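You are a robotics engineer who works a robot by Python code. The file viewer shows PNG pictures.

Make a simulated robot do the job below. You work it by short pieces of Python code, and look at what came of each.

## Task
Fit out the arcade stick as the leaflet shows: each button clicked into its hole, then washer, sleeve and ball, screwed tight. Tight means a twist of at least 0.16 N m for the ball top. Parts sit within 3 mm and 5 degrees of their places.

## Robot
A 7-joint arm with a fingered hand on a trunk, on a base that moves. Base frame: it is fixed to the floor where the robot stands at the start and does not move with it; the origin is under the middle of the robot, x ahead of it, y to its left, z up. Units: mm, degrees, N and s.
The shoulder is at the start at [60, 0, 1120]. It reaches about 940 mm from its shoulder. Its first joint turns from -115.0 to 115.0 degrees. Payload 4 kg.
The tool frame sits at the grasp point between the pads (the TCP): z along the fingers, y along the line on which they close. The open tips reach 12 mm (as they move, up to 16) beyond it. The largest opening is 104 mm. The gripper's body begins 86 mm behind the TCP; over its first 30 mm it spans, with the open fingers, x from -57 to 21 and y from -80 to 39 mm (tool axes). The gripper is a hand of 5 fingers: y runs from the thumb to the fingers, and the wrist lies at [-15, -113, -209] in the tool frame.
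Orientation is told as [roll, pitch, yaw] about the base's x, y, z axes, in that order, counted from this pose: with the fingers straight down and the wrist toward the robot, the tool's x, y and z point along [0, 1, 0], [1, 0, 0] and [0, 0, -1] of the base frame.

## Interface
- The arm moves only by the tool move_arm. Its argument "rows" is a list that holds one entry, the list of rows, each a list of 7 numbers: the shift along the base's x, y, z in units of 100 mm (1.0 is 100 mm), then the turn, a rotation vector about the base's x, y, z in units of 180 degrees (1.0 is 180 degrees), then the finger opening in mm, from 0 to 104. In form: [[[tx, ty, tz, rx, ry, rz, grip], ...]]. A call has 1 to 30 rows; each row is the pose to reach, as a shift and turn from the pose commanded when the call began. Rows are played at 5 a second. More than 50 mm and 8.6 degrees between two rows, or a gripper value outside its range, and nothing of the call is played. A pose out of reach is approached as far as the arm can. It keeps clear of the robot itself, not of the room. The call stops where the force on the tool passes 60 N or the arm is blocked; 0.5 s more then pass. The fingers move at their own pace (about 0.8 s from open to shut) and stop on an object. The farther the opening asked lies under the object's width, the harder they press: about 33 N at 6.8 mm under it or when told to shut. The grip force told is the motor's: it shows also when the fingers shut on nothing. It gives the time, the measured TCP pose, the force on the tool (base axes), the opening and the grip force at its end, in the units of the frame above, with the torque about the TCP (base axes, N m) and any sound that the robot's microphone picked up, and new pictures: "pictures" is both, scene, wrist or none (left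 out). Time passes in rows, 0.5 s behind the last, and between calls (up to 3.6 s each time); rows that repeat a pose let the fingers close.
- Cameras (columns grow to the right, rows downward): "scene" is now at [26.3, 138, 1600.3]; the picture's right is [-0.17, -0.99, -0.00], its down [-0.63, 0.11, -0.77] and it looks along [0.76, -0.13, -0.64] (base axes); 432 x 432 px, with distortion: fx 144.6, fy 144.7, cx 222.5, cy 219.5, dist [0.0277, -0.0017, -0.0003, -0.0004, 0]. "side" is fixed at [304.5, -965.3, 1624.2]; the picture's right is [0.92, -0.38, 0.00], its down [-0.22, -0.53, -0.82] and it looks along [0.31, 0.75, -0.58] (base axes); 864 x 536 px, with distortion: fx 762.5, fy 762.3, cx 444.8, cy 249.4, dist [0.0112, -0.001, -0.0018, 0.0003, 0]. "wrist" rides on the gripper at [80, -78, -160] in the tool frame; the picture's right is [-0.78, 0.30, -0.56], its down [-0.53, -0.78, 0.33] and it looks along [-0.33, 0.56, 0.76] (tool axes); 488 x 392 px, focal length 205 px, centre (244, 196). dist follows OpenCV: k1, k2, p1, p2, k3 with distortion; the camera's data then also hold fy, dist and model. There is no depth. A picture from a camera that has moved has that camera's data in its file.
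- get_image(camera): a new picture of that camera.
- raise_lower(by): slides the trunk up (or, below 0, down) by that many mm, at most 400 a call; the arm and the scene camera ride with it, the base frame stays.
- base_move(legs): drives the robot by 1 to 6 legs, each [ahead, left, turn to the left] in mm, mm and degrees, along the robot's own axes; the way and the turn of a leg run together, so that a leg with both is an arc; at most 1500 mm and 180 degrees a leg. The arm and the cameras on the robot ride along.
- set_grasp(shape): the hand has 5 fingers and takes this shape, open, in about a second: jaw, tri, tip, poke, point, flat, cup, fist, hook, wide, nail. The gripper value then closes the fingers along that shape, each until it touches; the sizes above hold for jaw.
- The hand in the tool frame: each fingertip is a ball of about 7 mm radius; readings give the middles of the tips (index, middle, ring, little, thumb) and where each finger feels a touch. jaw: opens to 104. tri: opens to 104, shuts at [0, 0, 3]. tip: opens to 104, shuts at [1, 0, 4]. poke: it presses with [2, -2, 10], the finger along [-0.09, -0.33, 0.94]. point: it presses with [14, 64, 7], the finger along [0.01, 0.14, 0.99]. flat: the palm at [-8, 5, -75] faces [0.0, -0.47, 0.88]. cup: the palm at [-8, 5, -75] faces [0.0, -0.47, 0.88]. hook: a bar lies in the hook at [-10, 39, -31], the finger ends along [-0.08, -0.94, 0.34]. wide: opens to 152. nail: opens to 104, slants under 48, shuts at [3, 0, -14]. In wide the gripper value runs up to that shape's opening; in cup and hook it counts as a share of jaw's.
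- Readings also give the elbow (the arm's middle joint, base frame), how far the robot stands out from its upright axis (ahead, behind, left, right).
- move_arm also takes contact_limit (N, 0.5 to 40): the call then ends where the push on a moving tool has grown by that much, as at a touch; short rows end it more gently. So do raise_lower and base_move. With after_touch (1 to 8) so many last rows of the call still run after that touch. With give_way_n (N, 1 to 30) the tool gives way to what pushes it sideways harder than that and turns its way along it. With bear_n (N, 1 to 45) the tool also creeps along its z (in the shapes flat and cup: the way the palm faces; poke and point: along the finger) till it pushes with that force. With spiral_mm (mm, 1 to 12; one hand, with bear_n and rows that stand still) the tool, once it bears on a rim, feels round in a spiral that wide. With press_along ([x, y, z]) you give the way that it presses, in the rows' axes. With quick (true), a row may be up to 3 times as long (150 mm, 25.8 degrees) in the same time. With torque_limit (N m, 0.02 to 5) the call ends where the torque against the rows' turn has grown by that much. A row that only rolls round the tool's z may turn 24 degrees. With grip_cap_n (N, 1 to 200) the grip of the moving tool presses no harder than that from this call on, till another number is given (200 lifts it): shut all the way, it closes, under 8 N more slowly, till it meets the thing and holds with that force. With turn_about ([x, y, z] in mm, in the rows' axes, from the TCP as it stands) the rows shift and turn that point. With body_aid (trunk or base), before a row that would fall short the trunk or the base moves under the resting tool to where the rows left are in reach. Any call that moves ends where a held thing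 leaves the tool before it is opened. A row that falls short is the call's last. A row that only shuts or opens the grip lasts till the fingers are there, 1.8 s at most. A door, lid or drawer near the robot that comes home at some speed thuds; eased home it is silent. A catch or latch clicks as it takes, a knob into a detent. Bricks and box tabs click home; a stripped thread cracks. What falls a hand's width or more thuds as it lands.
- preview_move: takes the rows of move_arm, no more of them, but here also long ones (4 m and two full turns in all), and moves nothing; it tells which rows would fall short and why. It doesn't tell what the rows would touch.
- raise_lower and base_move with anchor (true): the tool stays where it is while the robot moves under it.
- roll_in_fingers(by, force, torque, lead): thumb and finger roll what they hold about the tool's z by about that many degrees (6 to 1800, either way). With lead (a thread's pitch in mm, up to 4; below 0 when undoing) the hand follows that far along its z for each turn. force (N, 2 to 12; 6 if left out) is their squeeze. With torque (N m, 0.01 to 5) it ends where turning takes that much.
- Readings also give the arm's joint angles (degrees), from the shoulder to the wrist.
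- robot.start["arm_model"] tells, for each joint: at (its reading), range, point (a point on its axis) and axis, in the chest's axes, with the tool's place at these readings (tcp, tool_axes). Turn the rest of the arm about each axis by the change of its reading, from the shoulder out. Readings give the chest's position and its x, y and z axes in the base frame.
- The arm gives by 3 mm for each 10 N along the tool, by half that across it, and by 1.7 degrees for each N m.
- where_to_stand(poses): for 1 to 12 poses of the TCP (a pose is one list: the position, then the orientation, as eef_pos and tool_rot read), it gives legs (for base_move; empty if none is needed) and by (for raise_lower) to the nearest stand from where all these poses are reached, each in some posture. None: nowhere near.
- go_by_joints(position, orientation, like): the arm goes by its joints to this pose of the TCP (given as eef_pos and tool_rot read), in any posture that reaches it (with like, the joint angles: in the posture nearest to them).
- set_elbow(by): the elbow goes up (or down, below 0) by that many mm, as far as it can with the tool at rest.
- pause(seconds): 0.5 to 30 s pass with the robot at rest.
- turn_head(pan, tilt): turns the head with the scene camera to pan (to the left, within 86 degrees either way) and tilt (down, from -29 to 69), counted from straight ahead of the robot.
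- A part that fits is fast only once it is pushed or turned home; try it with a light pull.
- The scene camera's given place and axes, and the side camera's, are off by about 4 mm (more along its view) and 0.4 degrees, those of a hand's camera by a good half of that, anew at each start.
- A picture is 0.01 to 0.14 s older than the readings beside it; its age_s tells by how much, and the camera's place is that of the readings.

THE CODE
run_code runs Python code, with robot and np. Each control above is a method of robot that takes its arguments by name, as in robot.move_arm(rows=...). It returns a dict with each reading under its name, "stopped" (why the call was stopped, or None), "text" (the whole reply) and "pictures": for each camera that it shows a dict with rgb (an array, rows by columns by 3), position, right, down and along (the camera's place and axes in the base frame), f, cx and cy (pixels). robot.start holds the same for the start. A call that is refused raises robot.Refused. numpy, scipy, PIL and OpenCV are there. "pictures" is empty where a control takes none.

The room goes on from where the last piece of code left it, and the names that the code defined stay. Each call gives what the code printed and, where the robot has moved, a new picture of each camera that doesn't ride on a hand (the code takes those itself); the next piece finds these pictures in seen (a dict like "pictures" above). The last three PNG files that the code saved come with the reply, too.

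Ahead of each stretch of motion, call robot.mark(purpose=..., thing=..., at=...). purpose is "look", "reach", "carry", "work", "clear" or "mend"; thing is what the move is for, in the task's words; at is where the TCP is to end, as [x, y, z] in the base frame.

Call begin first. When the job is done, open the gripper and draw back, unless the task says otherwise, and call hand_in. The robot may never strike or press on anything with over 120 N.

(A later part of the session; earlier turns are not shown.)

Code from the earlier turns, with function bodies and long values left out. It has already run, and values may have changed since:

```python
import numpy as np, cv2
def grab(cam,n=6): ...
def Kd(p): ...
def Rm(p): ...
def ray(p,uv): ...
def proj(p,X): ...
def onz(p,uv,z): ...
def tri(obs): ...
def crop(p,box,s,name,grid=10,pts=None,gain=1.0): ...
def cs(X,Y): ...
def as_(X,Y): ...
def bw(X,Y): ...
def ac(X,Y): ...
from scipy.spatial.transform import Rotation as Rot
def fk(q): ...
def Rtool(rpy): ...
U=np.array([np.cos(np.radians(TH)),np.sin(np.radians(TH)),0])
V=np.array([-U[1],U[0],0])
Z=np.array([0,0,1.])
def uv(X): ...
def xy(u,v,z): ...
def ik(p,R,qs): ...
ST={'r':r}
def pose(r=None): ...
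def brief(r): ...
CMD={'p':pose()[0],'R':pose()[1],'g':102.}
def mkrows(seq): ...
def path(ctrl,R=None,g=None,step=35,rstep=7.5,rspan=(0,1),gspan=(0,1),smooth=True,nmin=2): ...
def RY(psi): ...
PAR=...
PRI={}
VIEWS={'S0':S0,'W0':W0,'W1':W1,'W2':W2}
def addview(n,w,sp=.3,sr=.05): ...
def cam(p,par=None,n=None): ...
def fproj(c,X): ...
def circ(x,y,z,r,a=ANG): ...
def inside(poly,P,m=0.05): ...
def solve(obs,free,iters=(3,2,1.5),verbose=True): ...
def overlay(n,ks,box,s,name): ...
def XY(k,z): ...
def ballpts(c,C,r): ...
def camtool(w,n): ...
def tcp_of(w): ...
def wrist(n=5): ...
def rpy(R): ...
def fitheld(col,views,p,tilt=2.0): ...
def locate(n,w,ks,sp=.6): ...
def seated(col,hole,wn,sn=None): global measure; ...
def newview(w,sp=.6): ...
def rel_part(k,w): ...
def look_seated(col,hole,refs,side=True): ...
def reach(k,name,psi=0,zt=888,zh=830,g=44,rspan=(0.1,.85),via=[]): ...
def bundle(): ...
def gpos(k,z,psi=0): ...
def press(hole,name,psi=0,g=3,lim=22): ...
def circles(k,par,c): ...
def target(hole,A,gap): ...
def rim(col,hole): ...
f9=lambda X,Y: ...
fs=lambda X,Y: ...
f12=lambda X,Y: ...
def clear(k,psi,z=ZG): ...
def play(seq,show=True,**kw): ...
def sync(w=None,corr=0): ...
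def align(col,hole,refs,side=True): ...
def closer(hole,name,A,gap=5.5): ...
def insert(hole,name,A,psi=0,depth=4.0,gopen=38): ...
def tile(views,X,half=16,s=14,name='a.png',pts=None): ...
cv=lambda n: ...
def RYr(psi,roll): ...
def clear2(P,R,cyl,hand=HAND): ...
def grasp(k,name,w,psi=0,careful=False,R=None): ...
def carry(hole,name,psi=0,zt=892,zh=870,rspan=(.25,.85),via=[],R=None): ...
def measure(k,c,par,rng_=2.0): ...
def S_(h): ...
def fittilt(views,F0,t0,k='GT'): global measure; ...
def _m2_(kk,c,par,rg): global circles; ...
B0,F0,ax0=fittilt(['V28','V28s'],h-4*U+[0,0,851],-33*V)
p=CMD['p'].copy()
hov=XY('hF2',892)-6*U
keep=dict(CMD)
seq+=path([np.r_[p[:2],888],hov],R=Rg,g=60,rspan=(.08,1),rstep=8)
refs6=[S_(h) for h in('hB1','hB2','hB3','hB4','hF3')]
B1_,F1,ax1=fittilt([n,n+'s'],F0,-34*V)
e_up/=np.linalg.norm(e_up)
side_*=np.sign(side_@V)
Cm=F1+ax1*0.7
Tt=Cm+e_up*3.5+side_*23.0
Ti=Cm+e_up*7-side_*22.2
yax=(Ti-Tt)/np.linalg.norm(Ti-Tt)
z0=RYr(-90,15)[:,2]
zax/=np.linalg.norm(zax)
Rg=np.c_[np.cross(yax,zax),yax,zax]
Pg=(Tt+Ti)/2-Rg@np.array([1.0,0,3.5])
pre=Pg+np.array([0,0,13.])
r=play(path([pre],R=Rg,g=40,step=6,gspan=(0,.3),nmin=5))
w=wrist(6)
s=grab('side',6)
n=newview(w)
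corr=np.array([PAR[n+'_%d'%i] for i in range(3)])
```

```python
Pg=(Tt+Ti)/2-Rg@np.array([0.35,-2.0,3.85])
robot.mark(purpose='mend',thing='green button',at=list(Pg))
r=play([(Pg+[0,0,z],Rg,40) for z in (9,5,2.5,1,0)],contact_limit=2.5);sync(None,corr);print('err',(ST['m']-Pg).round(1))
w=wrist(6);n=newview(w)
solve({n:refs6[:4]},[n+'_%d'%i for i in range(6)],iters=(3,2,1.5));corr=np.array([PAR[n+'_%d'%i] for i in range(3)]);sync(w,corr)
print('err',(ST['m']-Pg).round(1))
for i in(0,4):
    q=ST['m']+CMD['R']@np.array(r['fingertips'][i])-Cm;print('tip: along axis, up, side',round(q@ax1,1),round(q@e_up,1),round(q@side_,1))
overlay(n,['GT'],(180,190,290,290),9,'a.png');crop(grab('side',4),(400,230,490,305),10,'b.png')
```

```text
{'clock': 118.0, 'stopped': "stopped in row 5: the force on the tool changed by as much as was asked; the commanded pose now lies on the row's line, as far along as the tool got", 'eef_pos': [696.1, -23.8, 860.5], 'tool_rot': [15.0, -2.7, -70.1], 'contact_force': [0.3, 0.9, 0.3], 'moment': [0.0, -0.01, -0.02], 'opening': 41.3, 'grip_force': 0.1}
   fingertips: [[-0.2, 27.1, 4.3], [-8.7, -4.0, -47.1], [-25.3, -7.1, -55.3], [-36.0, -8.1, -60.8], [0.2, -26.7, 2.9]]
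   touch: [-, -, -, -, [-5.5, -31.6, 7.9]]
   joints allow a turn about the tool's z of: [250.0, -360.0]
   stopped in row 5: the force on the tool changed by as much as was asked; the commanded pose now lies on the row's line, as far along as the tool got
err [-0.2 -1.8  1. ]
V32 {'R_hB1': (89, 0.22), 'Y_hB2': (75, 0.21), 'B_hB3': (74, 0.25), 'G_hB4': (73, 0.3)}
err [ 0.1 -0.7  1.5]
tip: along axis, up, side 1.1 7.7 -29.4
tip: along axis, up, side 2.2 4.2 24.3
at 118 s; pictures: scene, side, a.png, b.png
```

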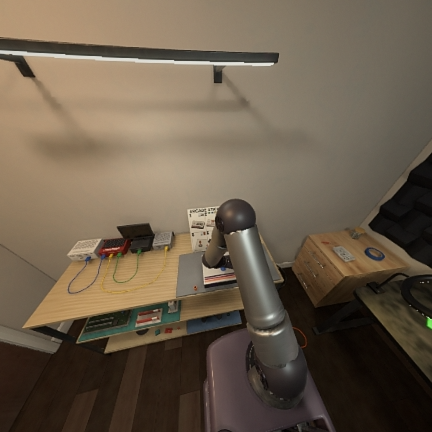

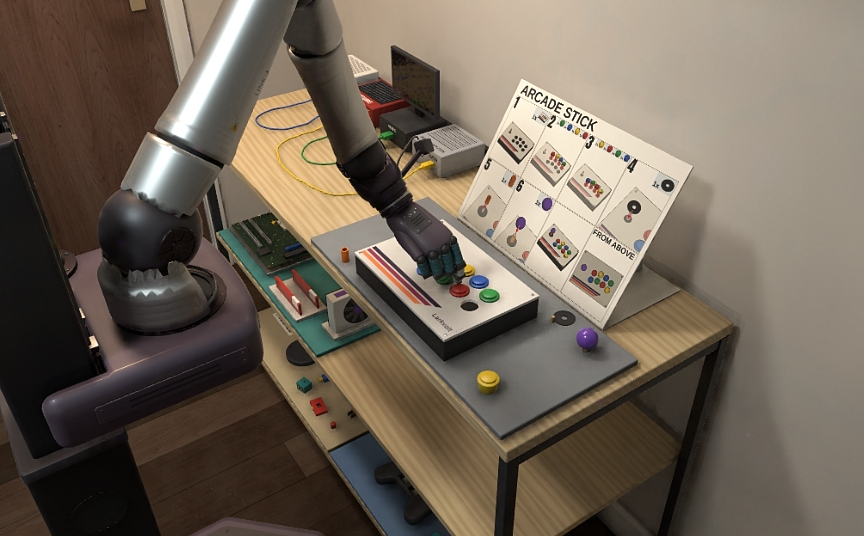

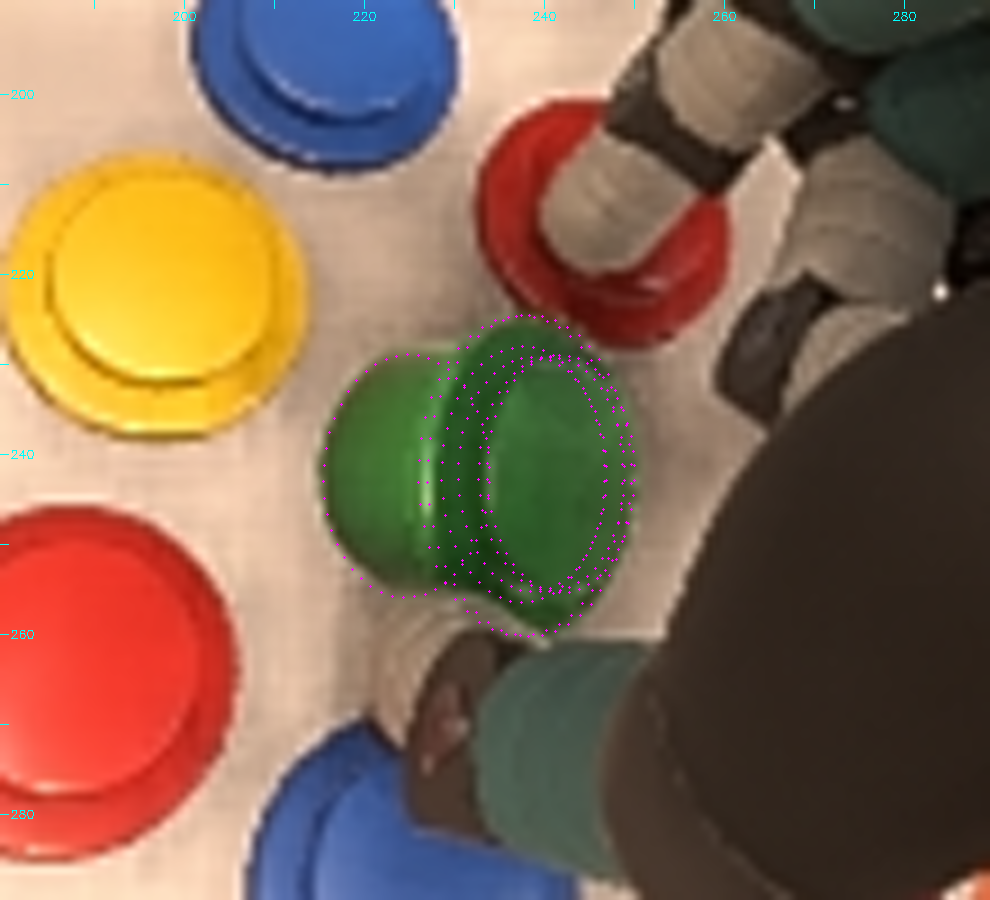

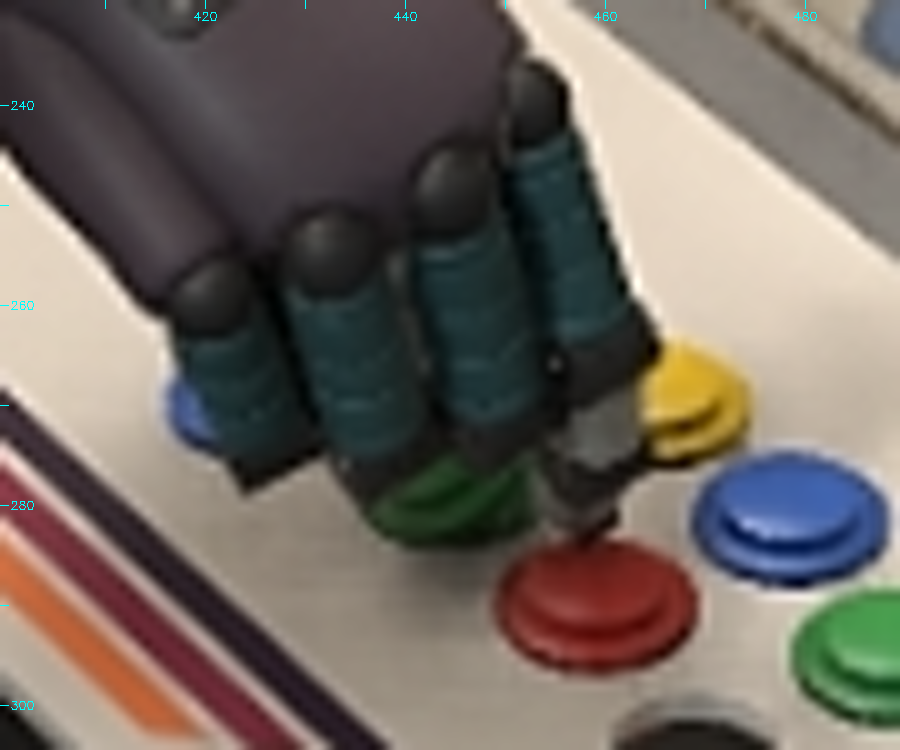

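```python
p=CMD['p']+0.8*U+1.8*V-[0,0,.5]
robot.mark(purpose='mend',thing='green button',at=list(p+ax1*10+[0,0,10]))
r=play([(p,Rg,35),(p,Rg,0)],grip_cap_n=8)
assert 24<r['opening']<35
w=wrist(4);crop(w,(180,190,290,290),9,'c.png')
r=play([(p+ax1*3+[0,0,1],Rg,0),(p+ax1*7+[0,0,3],Rg,0),(p+ax1*9+[0,0,9],Rg,0),(p+ax1*9+[0,0,16],Rg,0)]);sync(None,corr)
w=wrist(6);s=grab('side',6)
crop(w,(180,190,290,290),9,'a.png');crop(s,(400,230,490,305),10,'b.png')
```

```text
{'clock': 119.4, 'stopped': None, 'eef_pos': [696.9, -19.4, 858.7], 'tool_rot': [14.7, -2.1, -70.5], 'contact_force': [1.1, 1.0, 0.9], 'moment': [0.03, 0.01, 0.0], 'opening': 31.6, 'grip_force': 7.9}
   fingertips: [[1.2, 21.3, 2.8], [-8.5, -2.8, -56.0], [-24.9, -7.5, -63.6], [-36.0, -7.3, -68.4], [-0.5, -21.6, 1.5]]
   touch: [[-1.1, 15.5, 4.1], -, -, -, [-1.0, -15.1, 3.3]]
   joints allow a turn about the tool's z of: [250.0, -360.0]
{'clock': 120.7, 'stopped': None, 'eef_pos': [692.7, -22.6, 882.7], 'tool_rot': [14.7, -2.1, -70.5], 'contact_force': [-0.6, 0.0, -0.1], 'moment': [-0.01, -0.01, -0.01], 'opening': 28.0, 'grip_force': 4.1}
   fingertips: [[-0.8, 20.3, 4.2], [-8.7, -3.5, -55.8], [-25.9, -5.1, -62.8], [-37.2, -6.4, -69.6], [-0.3, -20.4, 2.3]]
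   touch: [[-0.4, 16.8, 5.5], -, -, -, [-1.2, -15.1, 4.8]]
   joints allow a turn about the tool's z of: [260.0, -360.0]
at 121 s; pictures: scene, side, c.png, a.png, b.png
```

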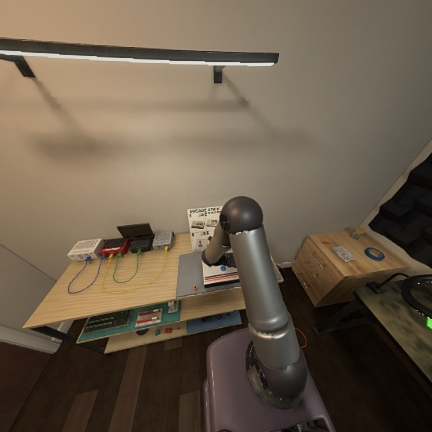

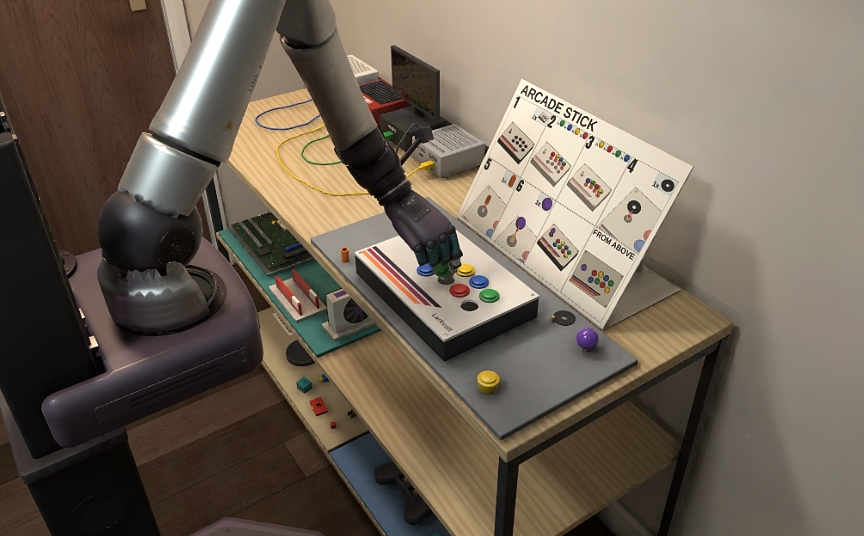

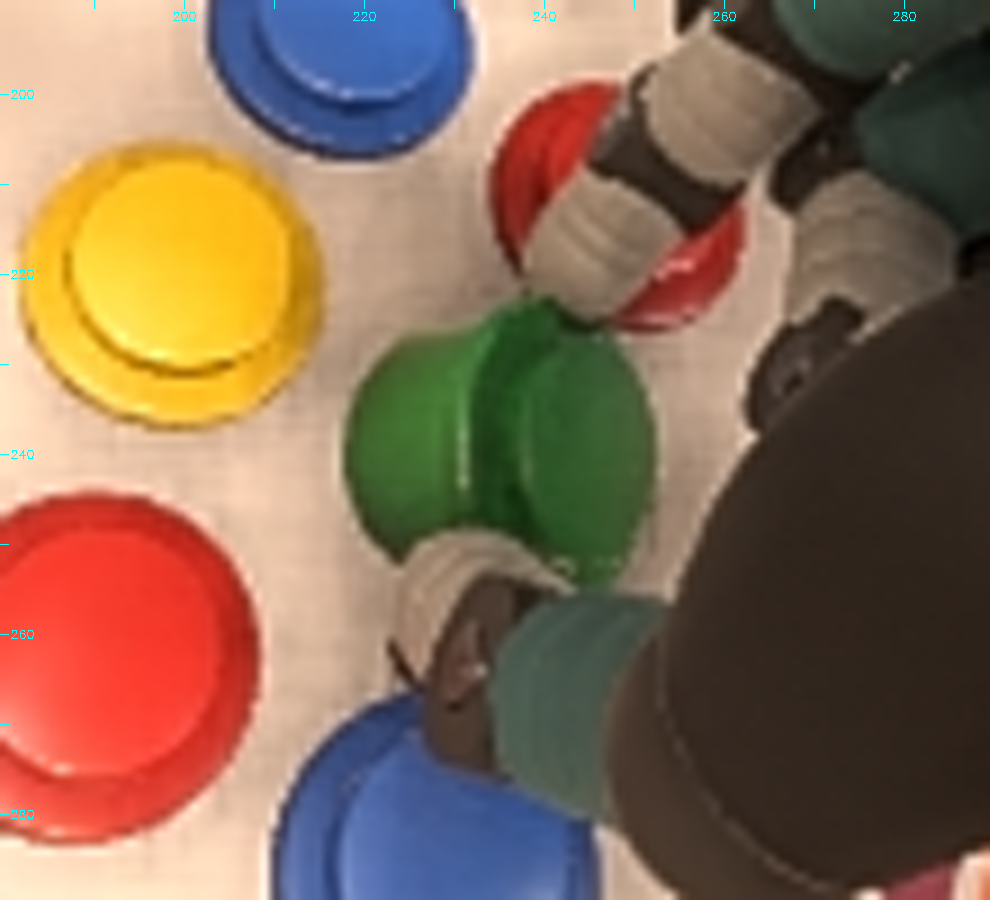

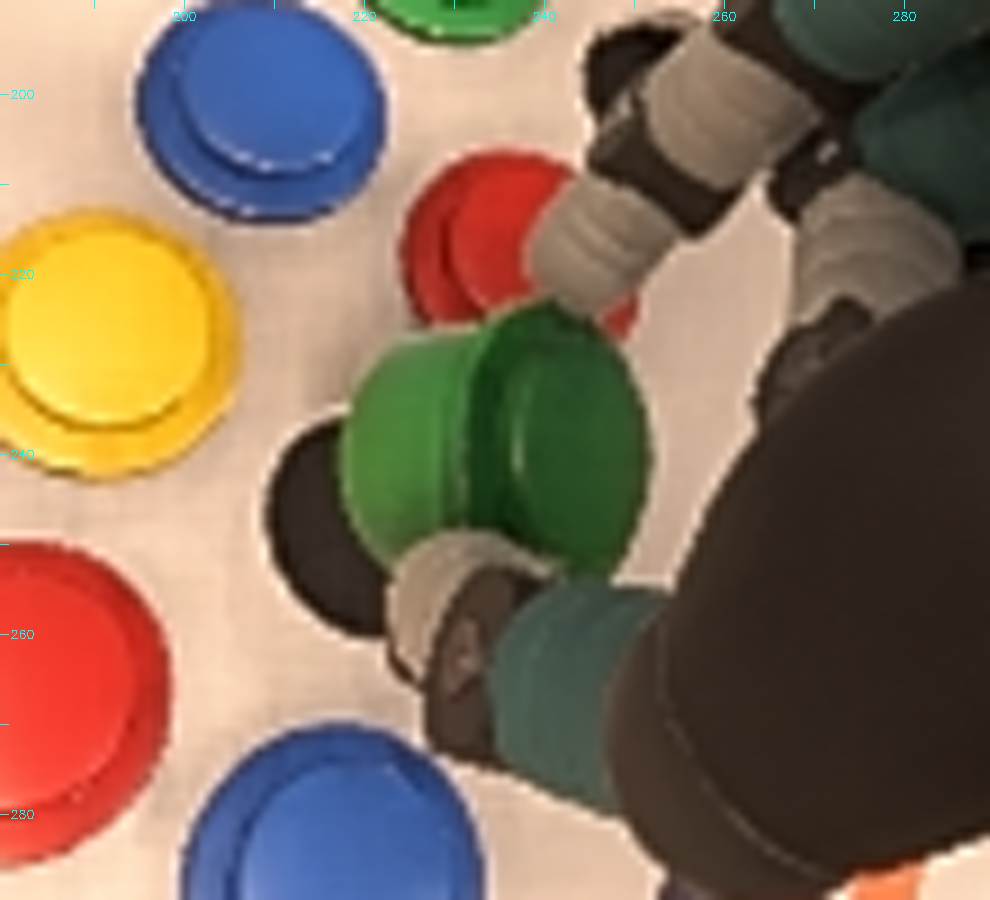

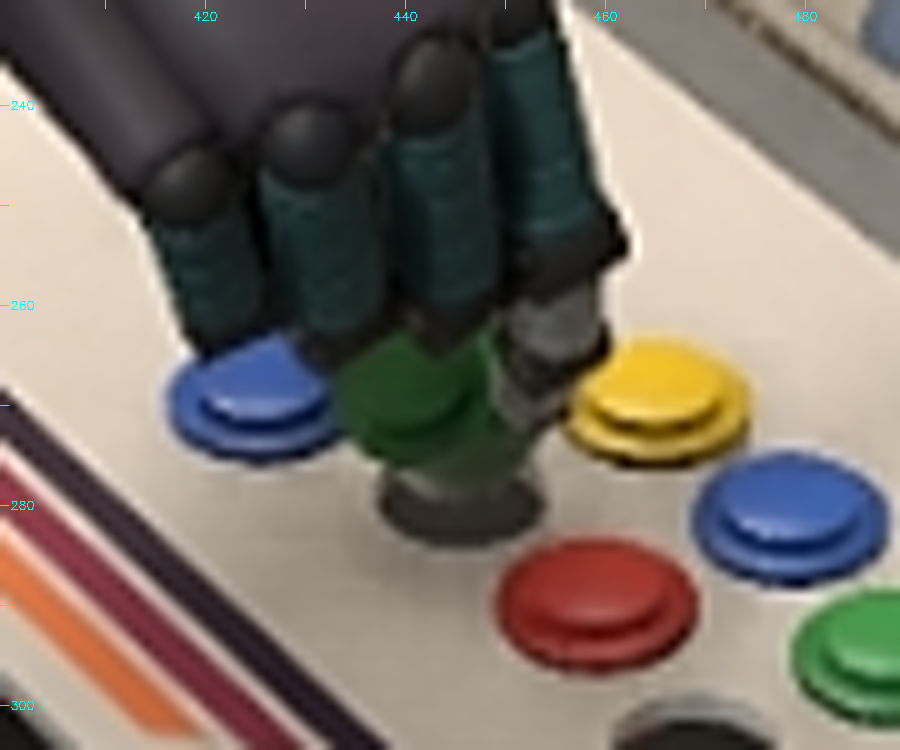

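```python
def align2(w,s,F0,t0,refs,side=True):
    n=newview(w);VIEWS[n+'s']=s
    solve({n:refs},[n+'_%d'%i for i in range(6)],iters=(3,2,1.5));corr=np.array([PAR[n+'_%d'%i] for i in range(3)]);sync(w,corr);print('corr',corr.round(2))
    PRI['GTz']=(F0[2]-PAR['hb'],1.0)
    B,F,ax=fittilt([n,n+'s'] if side else [n],F0,t0)
    overlay(n,['GT'],(190,200,280,290),10,'a.png');overlay(n+'s',['GT','hF2'],(420,245,470,295),16,'b.png')
    cr=np.cross(Z,ax);tilt=cr/np.linalg.norm(cr)*np.degrees(np.arccos(ax[2]))
    return dict(B=B,F=F,tilt=tilt,p=ST['m'].copy(),R=CMD['R'].copy(),corr=0*corr,off=np.linalg.norm((B-XY('hF2',0))[:2]))
F0=F1+ax1*9+[0,0,16]
A=align2(w,s,F0,np.array([PAR['GTtx'],PAR['GTty']]),refs6[:4])
Rc=Rot.from_rotvec(np.radians(-A['tilt'])).as_matrix();Rn=Rc@A['R'];pn=XY('hF2',PAR['ztop']+8)+Rc@(A['p']-A['B'])
print(rpy(Rn),pn,A['p'])
seq=path([pn],R=Rn,g=0,step=5,rstep=6)
print(robot.preview_move(rows=mkrows(seq))['text'])
Ftool=A['R'].T@(A['F']-A['p']);print(Ftool)
```

```text
V33 {'R_hB1': (90, 0.2), 'Y_hB2': (78, 0.21), 'B_hB3': (74, 0.2), 'G_hB4': (73, 0.3)}
corr [ 0.3  -0.94  0.44]
V33 {'GT': (49, 0.19)}
V33s {'GT': (12, 0.49)}
flange [ 670.9 -166.8  872.9] bottom [ 680.7 -165.7  858.6] axis [-0.564 -0.058  0.824] tilt 34.5 hole [ 679.7 -164.4  841.3]
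[-19.82911561  -0.76693054 -69.61225904] [706.63800254 -18.07058166 871.45189869] [694.55789773 -23.41693593 881.43924138]
every row is in reach
fingertips at the last pose, as now bent (base frame): [[711.0, -37.0, 869.0], [713.0, -10.0, 928.0], [701.0, -12.0, 940.0], [691.0, -13.0, 949.0], [697.0, 2.0, 869.0]]
[-5.95716592 -0.20705635  7.3005876 ]
at 121 s; pictures: scene, side, a.png, b.png
```

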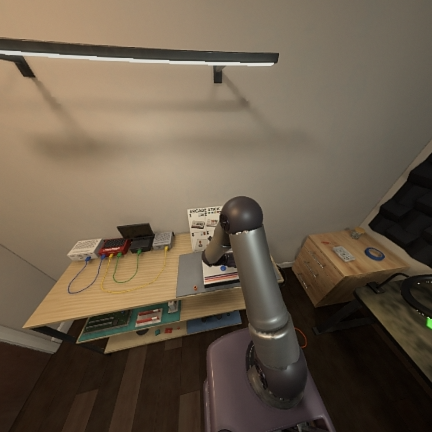

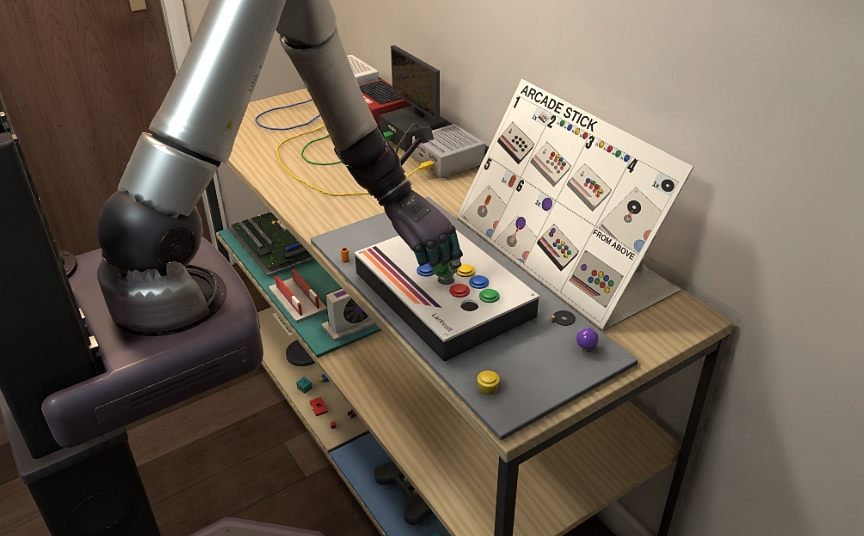

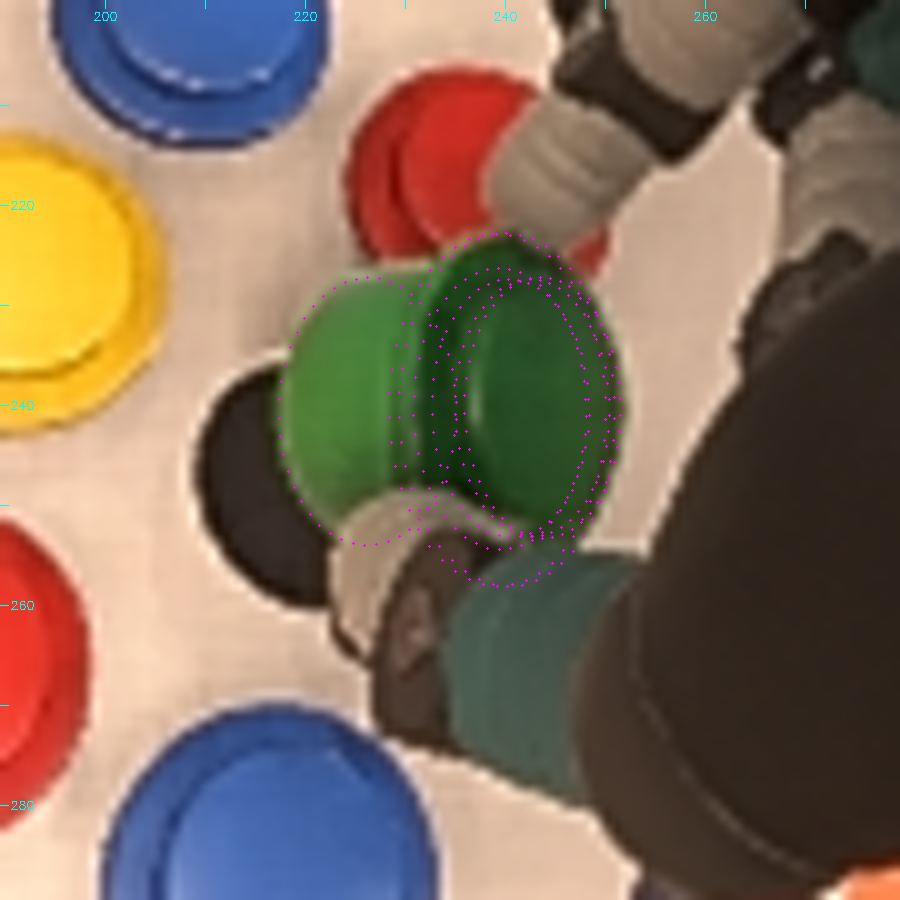

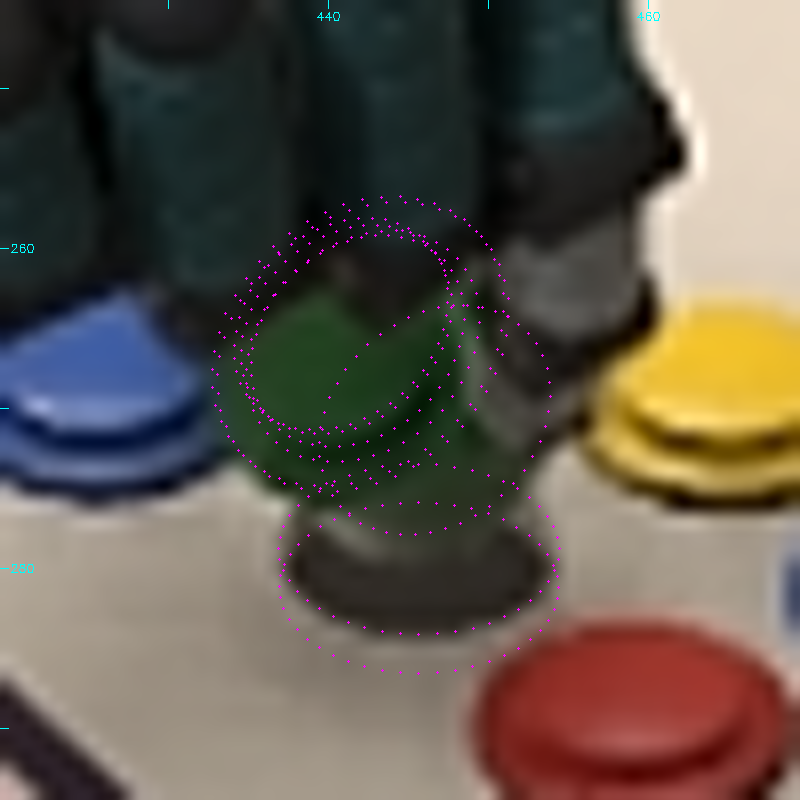

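```python
Rc=Rot.from_rotvec(np.radians(-A['tilt']*36/34.5)).as_matrix();Rn=Rc@A['R'];pn=XY('hF2',PAR['ztop']+9)+Rc@(A['p']-A['B'])
robot.mark(purpose='mend',thing='green button',at=list(pn-[0,0,12]))
r=play(path([pn],R=Rn,g=0,step=5,rstep=6));sync()
def align3(col,hole,refs,Ftool,side=True):
    w=wrist();s=grab('side',5);n=newview(w);VIEWS[n+'s']=s
    solve({n:refs},[n+'_%d'%i for i in range(6)],iters=(3,2,1.5))
    corr=np.array([PAR[n+'_%d'%i] for i in range(3)]);print('view corr',corr.round(2))
    F0=w['tp']+corr+w['tR']@Ftool
    B,F=fitheld(col,[n,n+'s'] if side else [n],F0+[0,0,19.7-PAR['hb']],6)
    tilt=np.array([PAR[col+'Htx'],PAR[col+'Hty'],0])
    off=(XY(hole,0)-B)[:2];print('to go',off.round(2))
    overlay(n,[col+'H',hole],(190,195,290,290),10,'a.png')
    u,v=proj(s,XY(hole,850))[0].astype(int);overlay(n+'s',[col+'H',hole],(u-30,v-30,u+30,v+25),14,'b.png')
    sync(w,corr);return dict(B=B,tilt=tilt,p=w['tp']+corr,R=w['tR'],corr=0*corr,off=np.linalg.norm(off))
Ft=np.array([-6.3,-0.2,8.2])
A=align3('G','hF2',refs6[:4],Ft)
```

```text
{'clock': 122.6, 'stopped': None, 'eef_pos': [706.0, -16.9, 872.7], 'tool_rot': [-21.2, -0.7, -69.5], 'contact_force': [-0.6, 0.3, -0.1], 'moment': [-0.02, 0.0, 0.04], 'opening': 28.5, 'grip_force': 3.9}
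   fingertips: [[0.8, 20.6, 3.2], [-8.7, -3.5, -55.8], [-25.7, -5.6, -61.9], [-35.6, -6.8, -67.9], [-0.3, -20.4, 2.3]]
   touch: [[-0.8, 16.7, 6.1], -, -, -, [-2.0, -14.5, 4.3]]
   joints allow a turn about the tool's z of: [80.0, -110.0]
V34 {'R_hB1': (74, 0.11), 'Y_hB2': (71, 0.2), 'B_hB3': (75, 0.2), 'G_hB4': (76, 0.25)}
view corr [ 0.16 -0.49 -0.23]
V34 {'GH': (66, 0.23)}
V34s {'GH': (44, 0.12)}
bottom [697.85 -20.57 847.22] flange [698.02 -21.88 864.5 ] tilt 4.3 0.6
to go [ 1.17 -0.18]
at 123 s; pictures: scene, side, a.png, b.png
```

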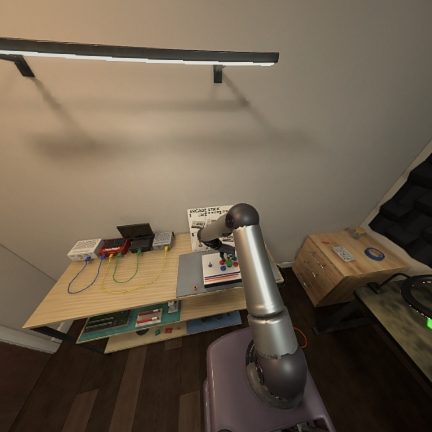

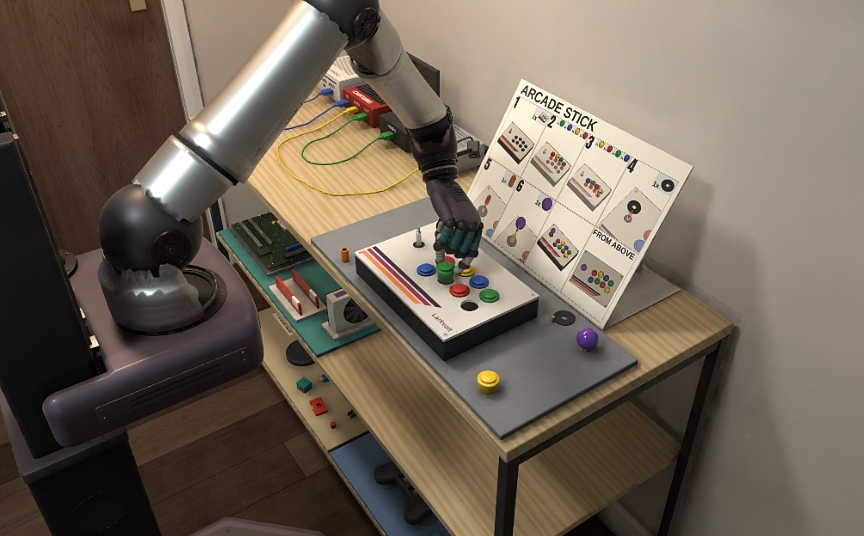

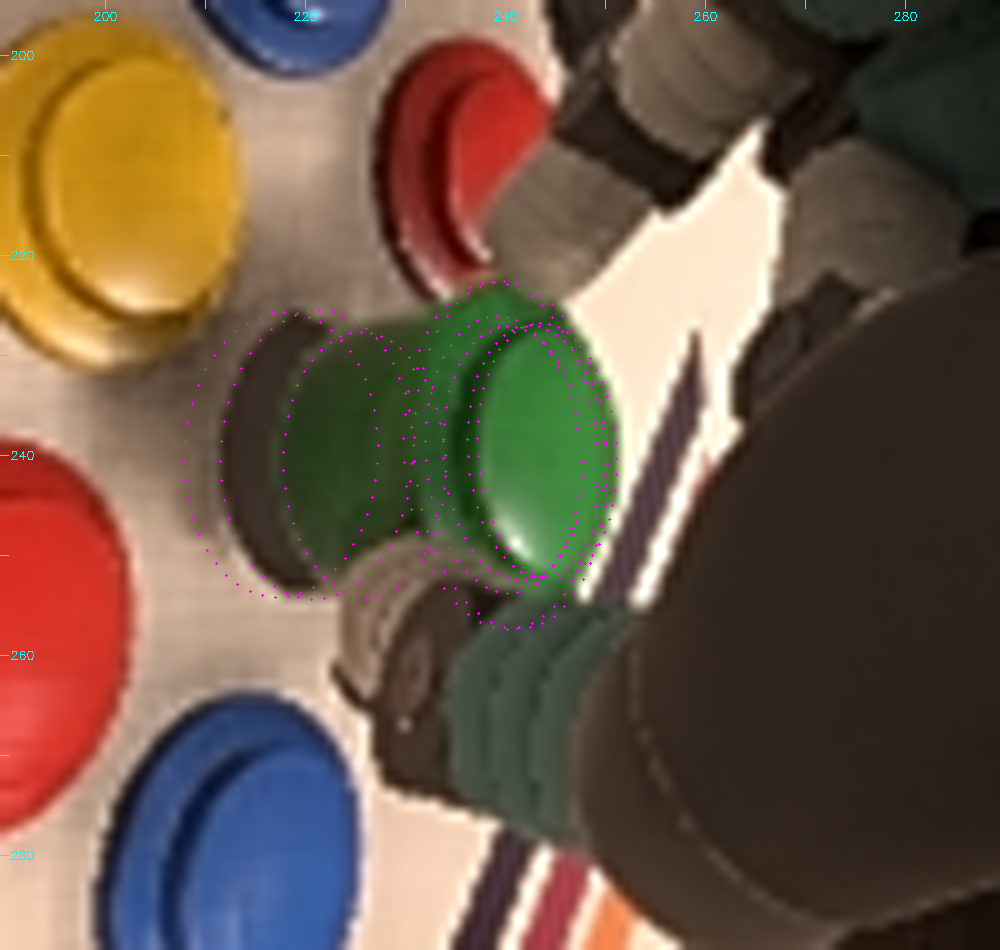

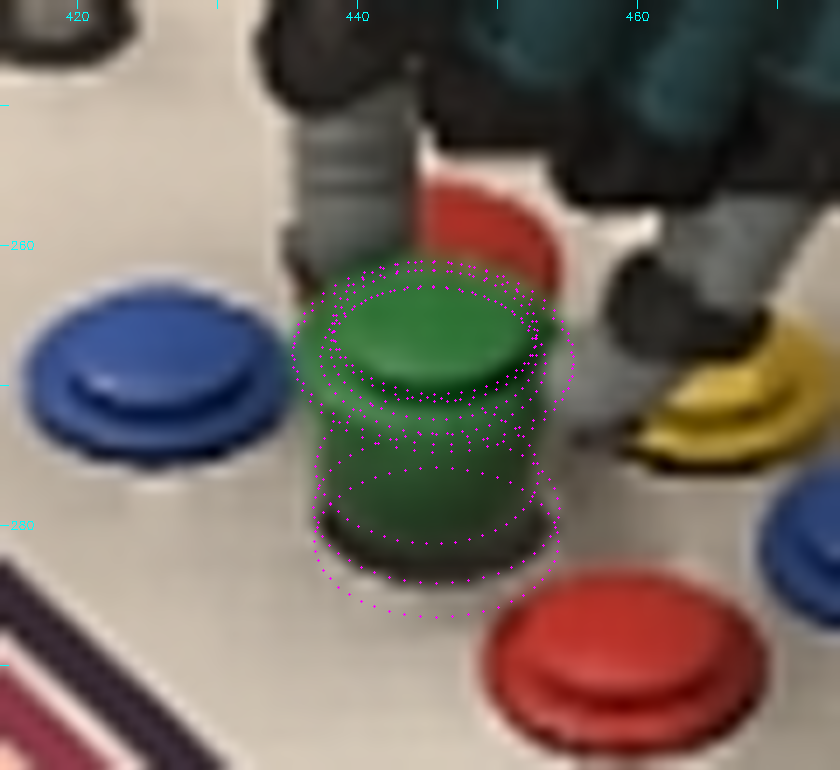

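```python
Ft=A['R'].T@(circles('GH',PAR,None)[2].mean(0)-A['p'])
p,R=target('hF2',A,-4.5)
robot.mark(purpose='mend',thing='green button',at=list(p))
seq=[(p+[0,0,z],R,0) for z in (8.5,7,4.5,2,0)]
r=play(seq,contact_limit=2);sync();print('err',(ST['m']-p).round(1))
A=align3('G','hF2',refs6[:4],Ft)
```

```text
{'clock': 124.1, 'stopped': None, 'eef_pos': [707.2, -14.3, 860.9], 'tool_rot': [-22.1, -4.6, -69.6], 'contact_force': [-0.4, 0.4, -1.2], 'moment': [0.0, -0.01, 0.01], 'opening': 28.5, 'grip_force': 3.9}
   fingertips: [[0.8, 20.6, 3.2], [-8.7, -3.5, -55.8], [-25.7, -5.6, -61.9], [-35.6, -6.8, -67.9], [-0.3, -20.4, 2.3]]
   touch: [[-0.7, 17.2, 5.5], -, -, -, [-1.8, -15.5, 4.2]]
   joints allow a turn about the tool's z of: [80.0, -110.0]
err [-0.4  1.1  0.2]
V35 {'R_hB1': (69, 0.19), 'Y_hB2': (75, 0.11), 'B_hB3': (77, 0.29), 'G_hB4': (79, 0.29)}
view corr [ 0.76 -0.74 -0.22]
V35 {'GH': (65, 0.14)}
V35s {'GH': (49, 0.12)}
bottom [699.75 -20.36 837.03] flange [699.74 -19.77 854.35] tilt -1.9 -0.1
to go [-0.74 -0.39]
at 124 s; pictures: scene, side, a.png, b.png
```

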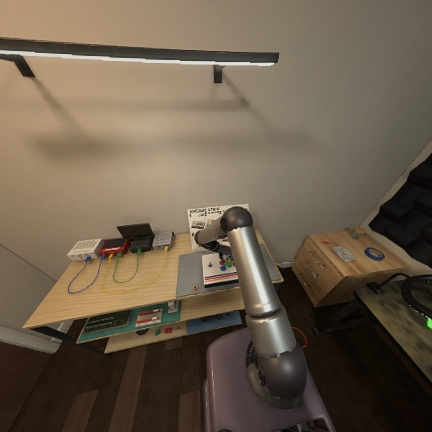

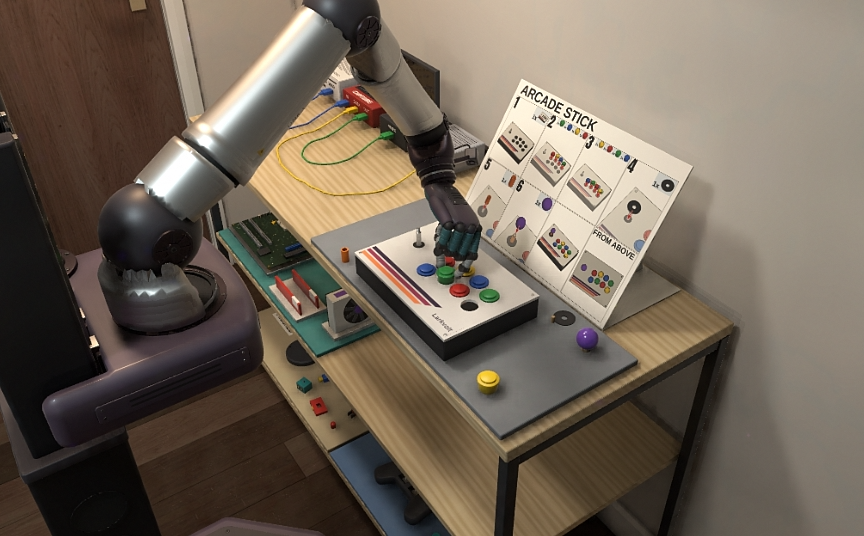

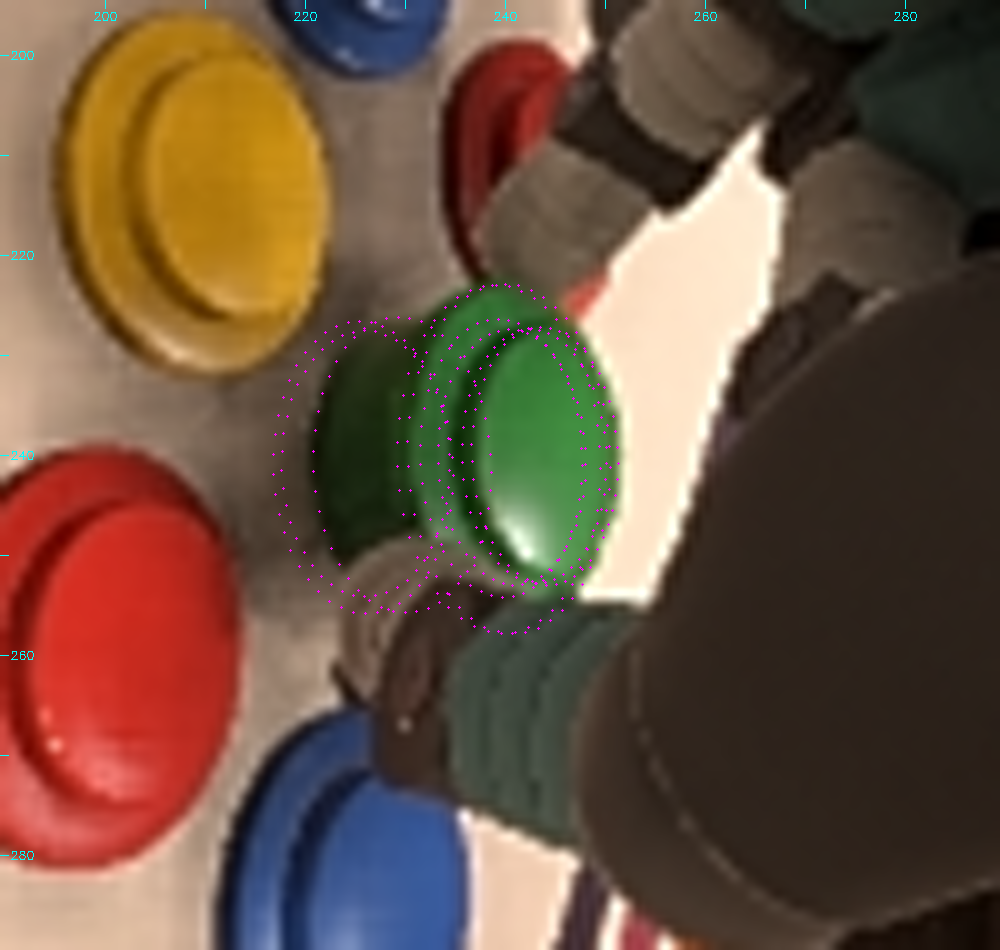

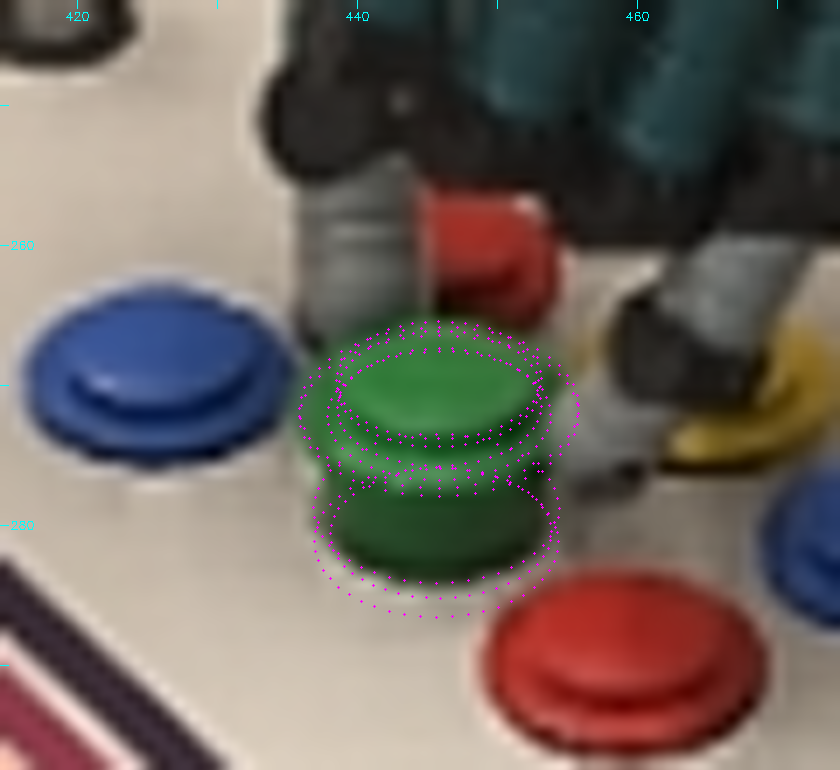

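```python
p=CMD['p'].copy();R=CMD['R'].copy();q=XY('hF2',869)
robot.mark(purpose='work',thing='green button',at=list(q))
seq=[(p,R,39)]+path([p+[0,0,6],q],R=RY(-75),g=39,step=6,rstep=7,gspan=(0,.01),rspan=(.1,1))
r=play(seq);sync()
look_seated('G','hF2',refs6[:4])
```

```text
{'clock': 126.2, 'stopped': None, 'eef_pos': [696.9, -20.6, 869.8], 'tool_rot': [-0.2, -0.1, -63.0], 'contact_force': [-0.6, -0.3, 0.3], 'moment': [0.01, 0.02, 0.01], 'opening': 38.8, 'grip_force': 0.2}
   fingertips: [[0.9, 26.0, 4.3], [-7.5, -3.0, -47.0], [-24.7, -6.5, -54.9], [-36.0, -8.5, -61.6], [-0.5, -27.0, 2.7]]
   joints allow a turn about the tool's z of: [260.0, -300.0]
V36 {'GI': (69, 0.11)}
V36s {'GI': (38, 0.1)}
hF2 dx dy -0.3 0.05 rim above panel 1.84
at 126 s; pictures: scene, side, a.png, b.png
```

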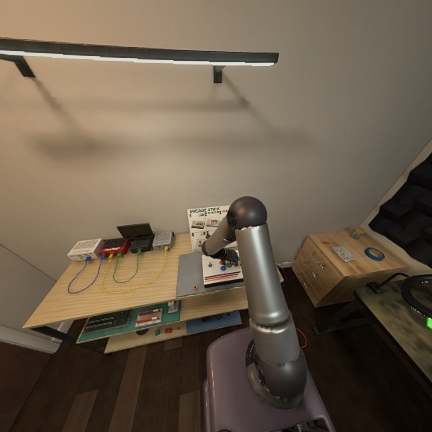

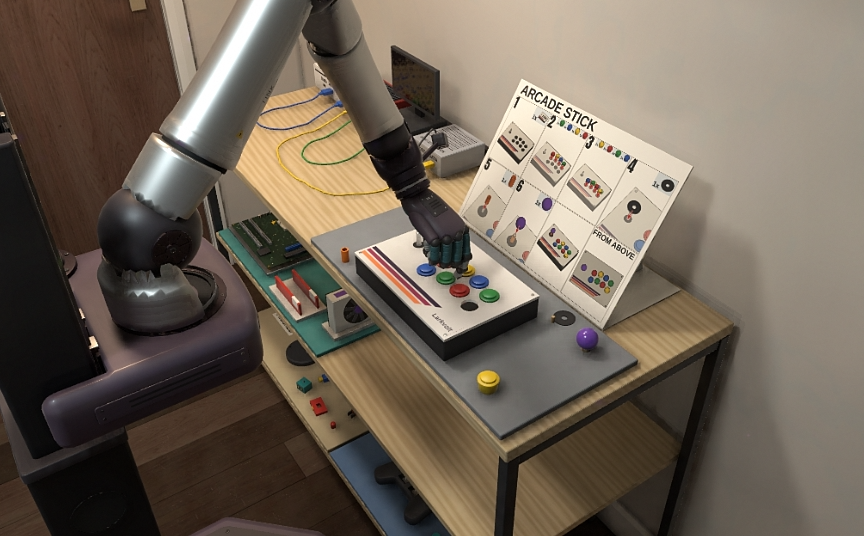

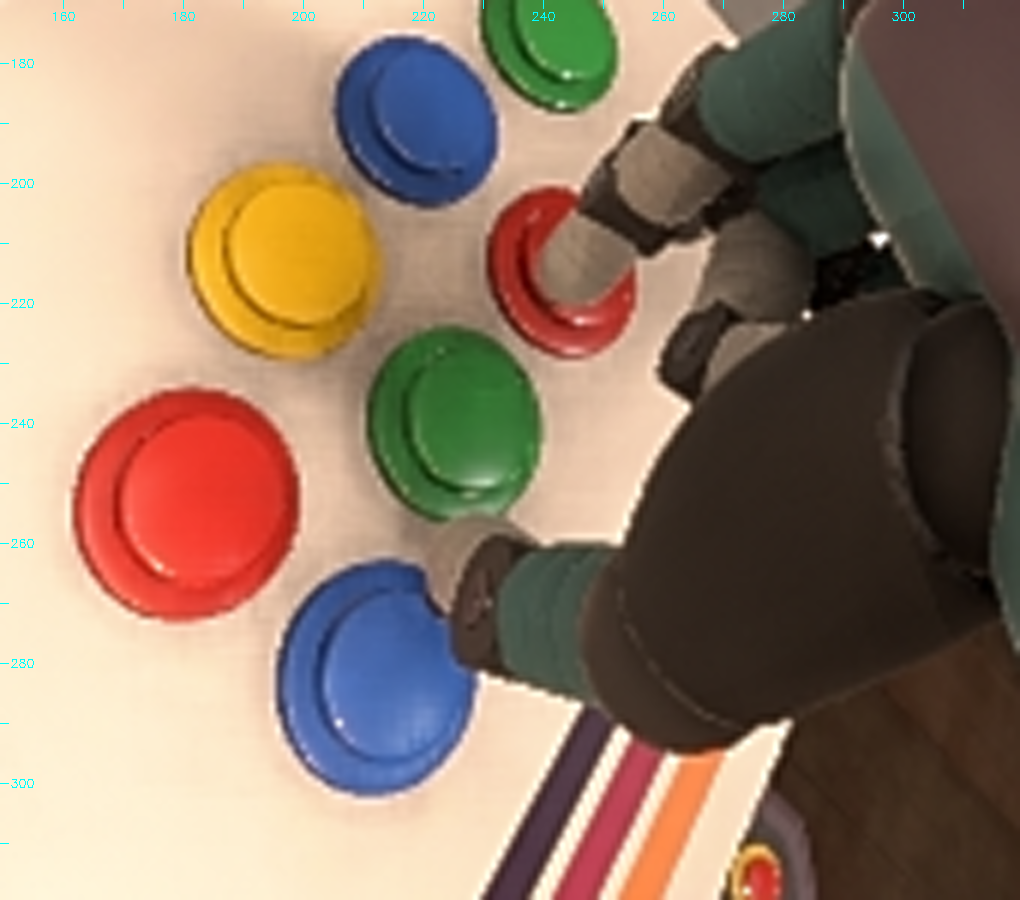

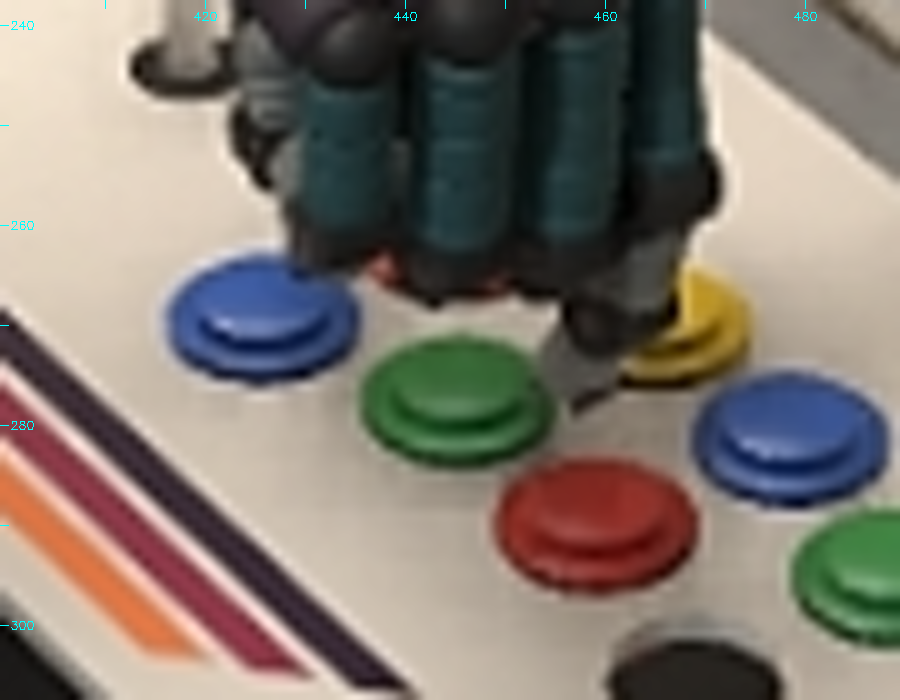

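```python
def press(hole,name,psi=0,g=2,lim=22,off=(0.2,-1.2)):
    q=(XY(hole,0)+RY(psi)@np.array([off[0],off[1],0]))[:2]
    robot.mark(purpose='work',thing=name,at=[q[0],q[1],858])
    seq=[(CMD['p'],CMD['R'],g)]+[(np.r_[q,z],RY(psi),g) for z in (864,860,857.5,855,852.5,850,848,846)]
    r=play(seq,contact_limit=lim,grip_cap_n=30)
    sync();print('tcp',CMD['p'].round(1))
    return 'snap' in r['text'] or 'click' in r['text']
ok=press('hF2','green button',psi=-75,off=(-.3,0));print(ok);assert ok
def gpos(k,z,psi=0): return XY(k,z)+RY(psi)@np.array([-0.3,0.3,0])
w=reach('Y2','yellow button',psi=-60,zt=886,zh=829,g=45)
```

```text
{'clock': 129.4, 'stopped': "stopped in row 7: the force on the tool changed by as much as was asked; the commanded pose now lies on the row's line, as far along as the tool got", 'eef_pos': [698.1, -20.2, 860.1], 'tool_rot': [0.7, 0.2, -63.0], 'contact_force': [0.7, -0.6, -0.1], 'moment': [-0.02, 0.0, -0.02], 'opening': 0.0, 'grip_force': 29.5}
   fingertips: [[3.8, -10.1, -1.8], [-8.0, -2.6, -53.9], [-24.9, -6.6, -61.9], [-35.7, -6.9, -67.8], [-6.2, 5.3, -1.5]]
   joints allow a turn about the tool's z of: [260.0, -300.0]
   heard: snap
   stopped in row 7: the force on the tool changed by as much as was asked; the commanded pose now lies on the row's line, as far along as the tool got
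tcp [699.2 -19.5 860. ]
True
{'clock': 131.8, 'stopped': None, 'eef_pos': [677.4, -234.5, 834.0], 'tool_rot': [-0.5, 0.0, -48.1], 'contact_force': [-0.2, 0.3, -0.6], 'moment': [0.01, 0.01, 0.01], 'opening': 42.7, 'grip_force': 0.1}
   fingertips: [[-0.7, 28.9, 4.4], [-9.7, -2.7, -46.5], [-25.0, -7.5, -55.0], [-36.7, -8.0, -62.1], [0.3, -30.6, 2.8]]
   joints allow a turn about the tool's z of: [310.0, -260.0]
tcp [ 678.4 -234.4  830.3] err [-0.2 -0.6  1.3] [-5.500e-01 -4.000e-02 -4.806e+01]
at 132 s; pictures: scene, side, a.png, b.png
```

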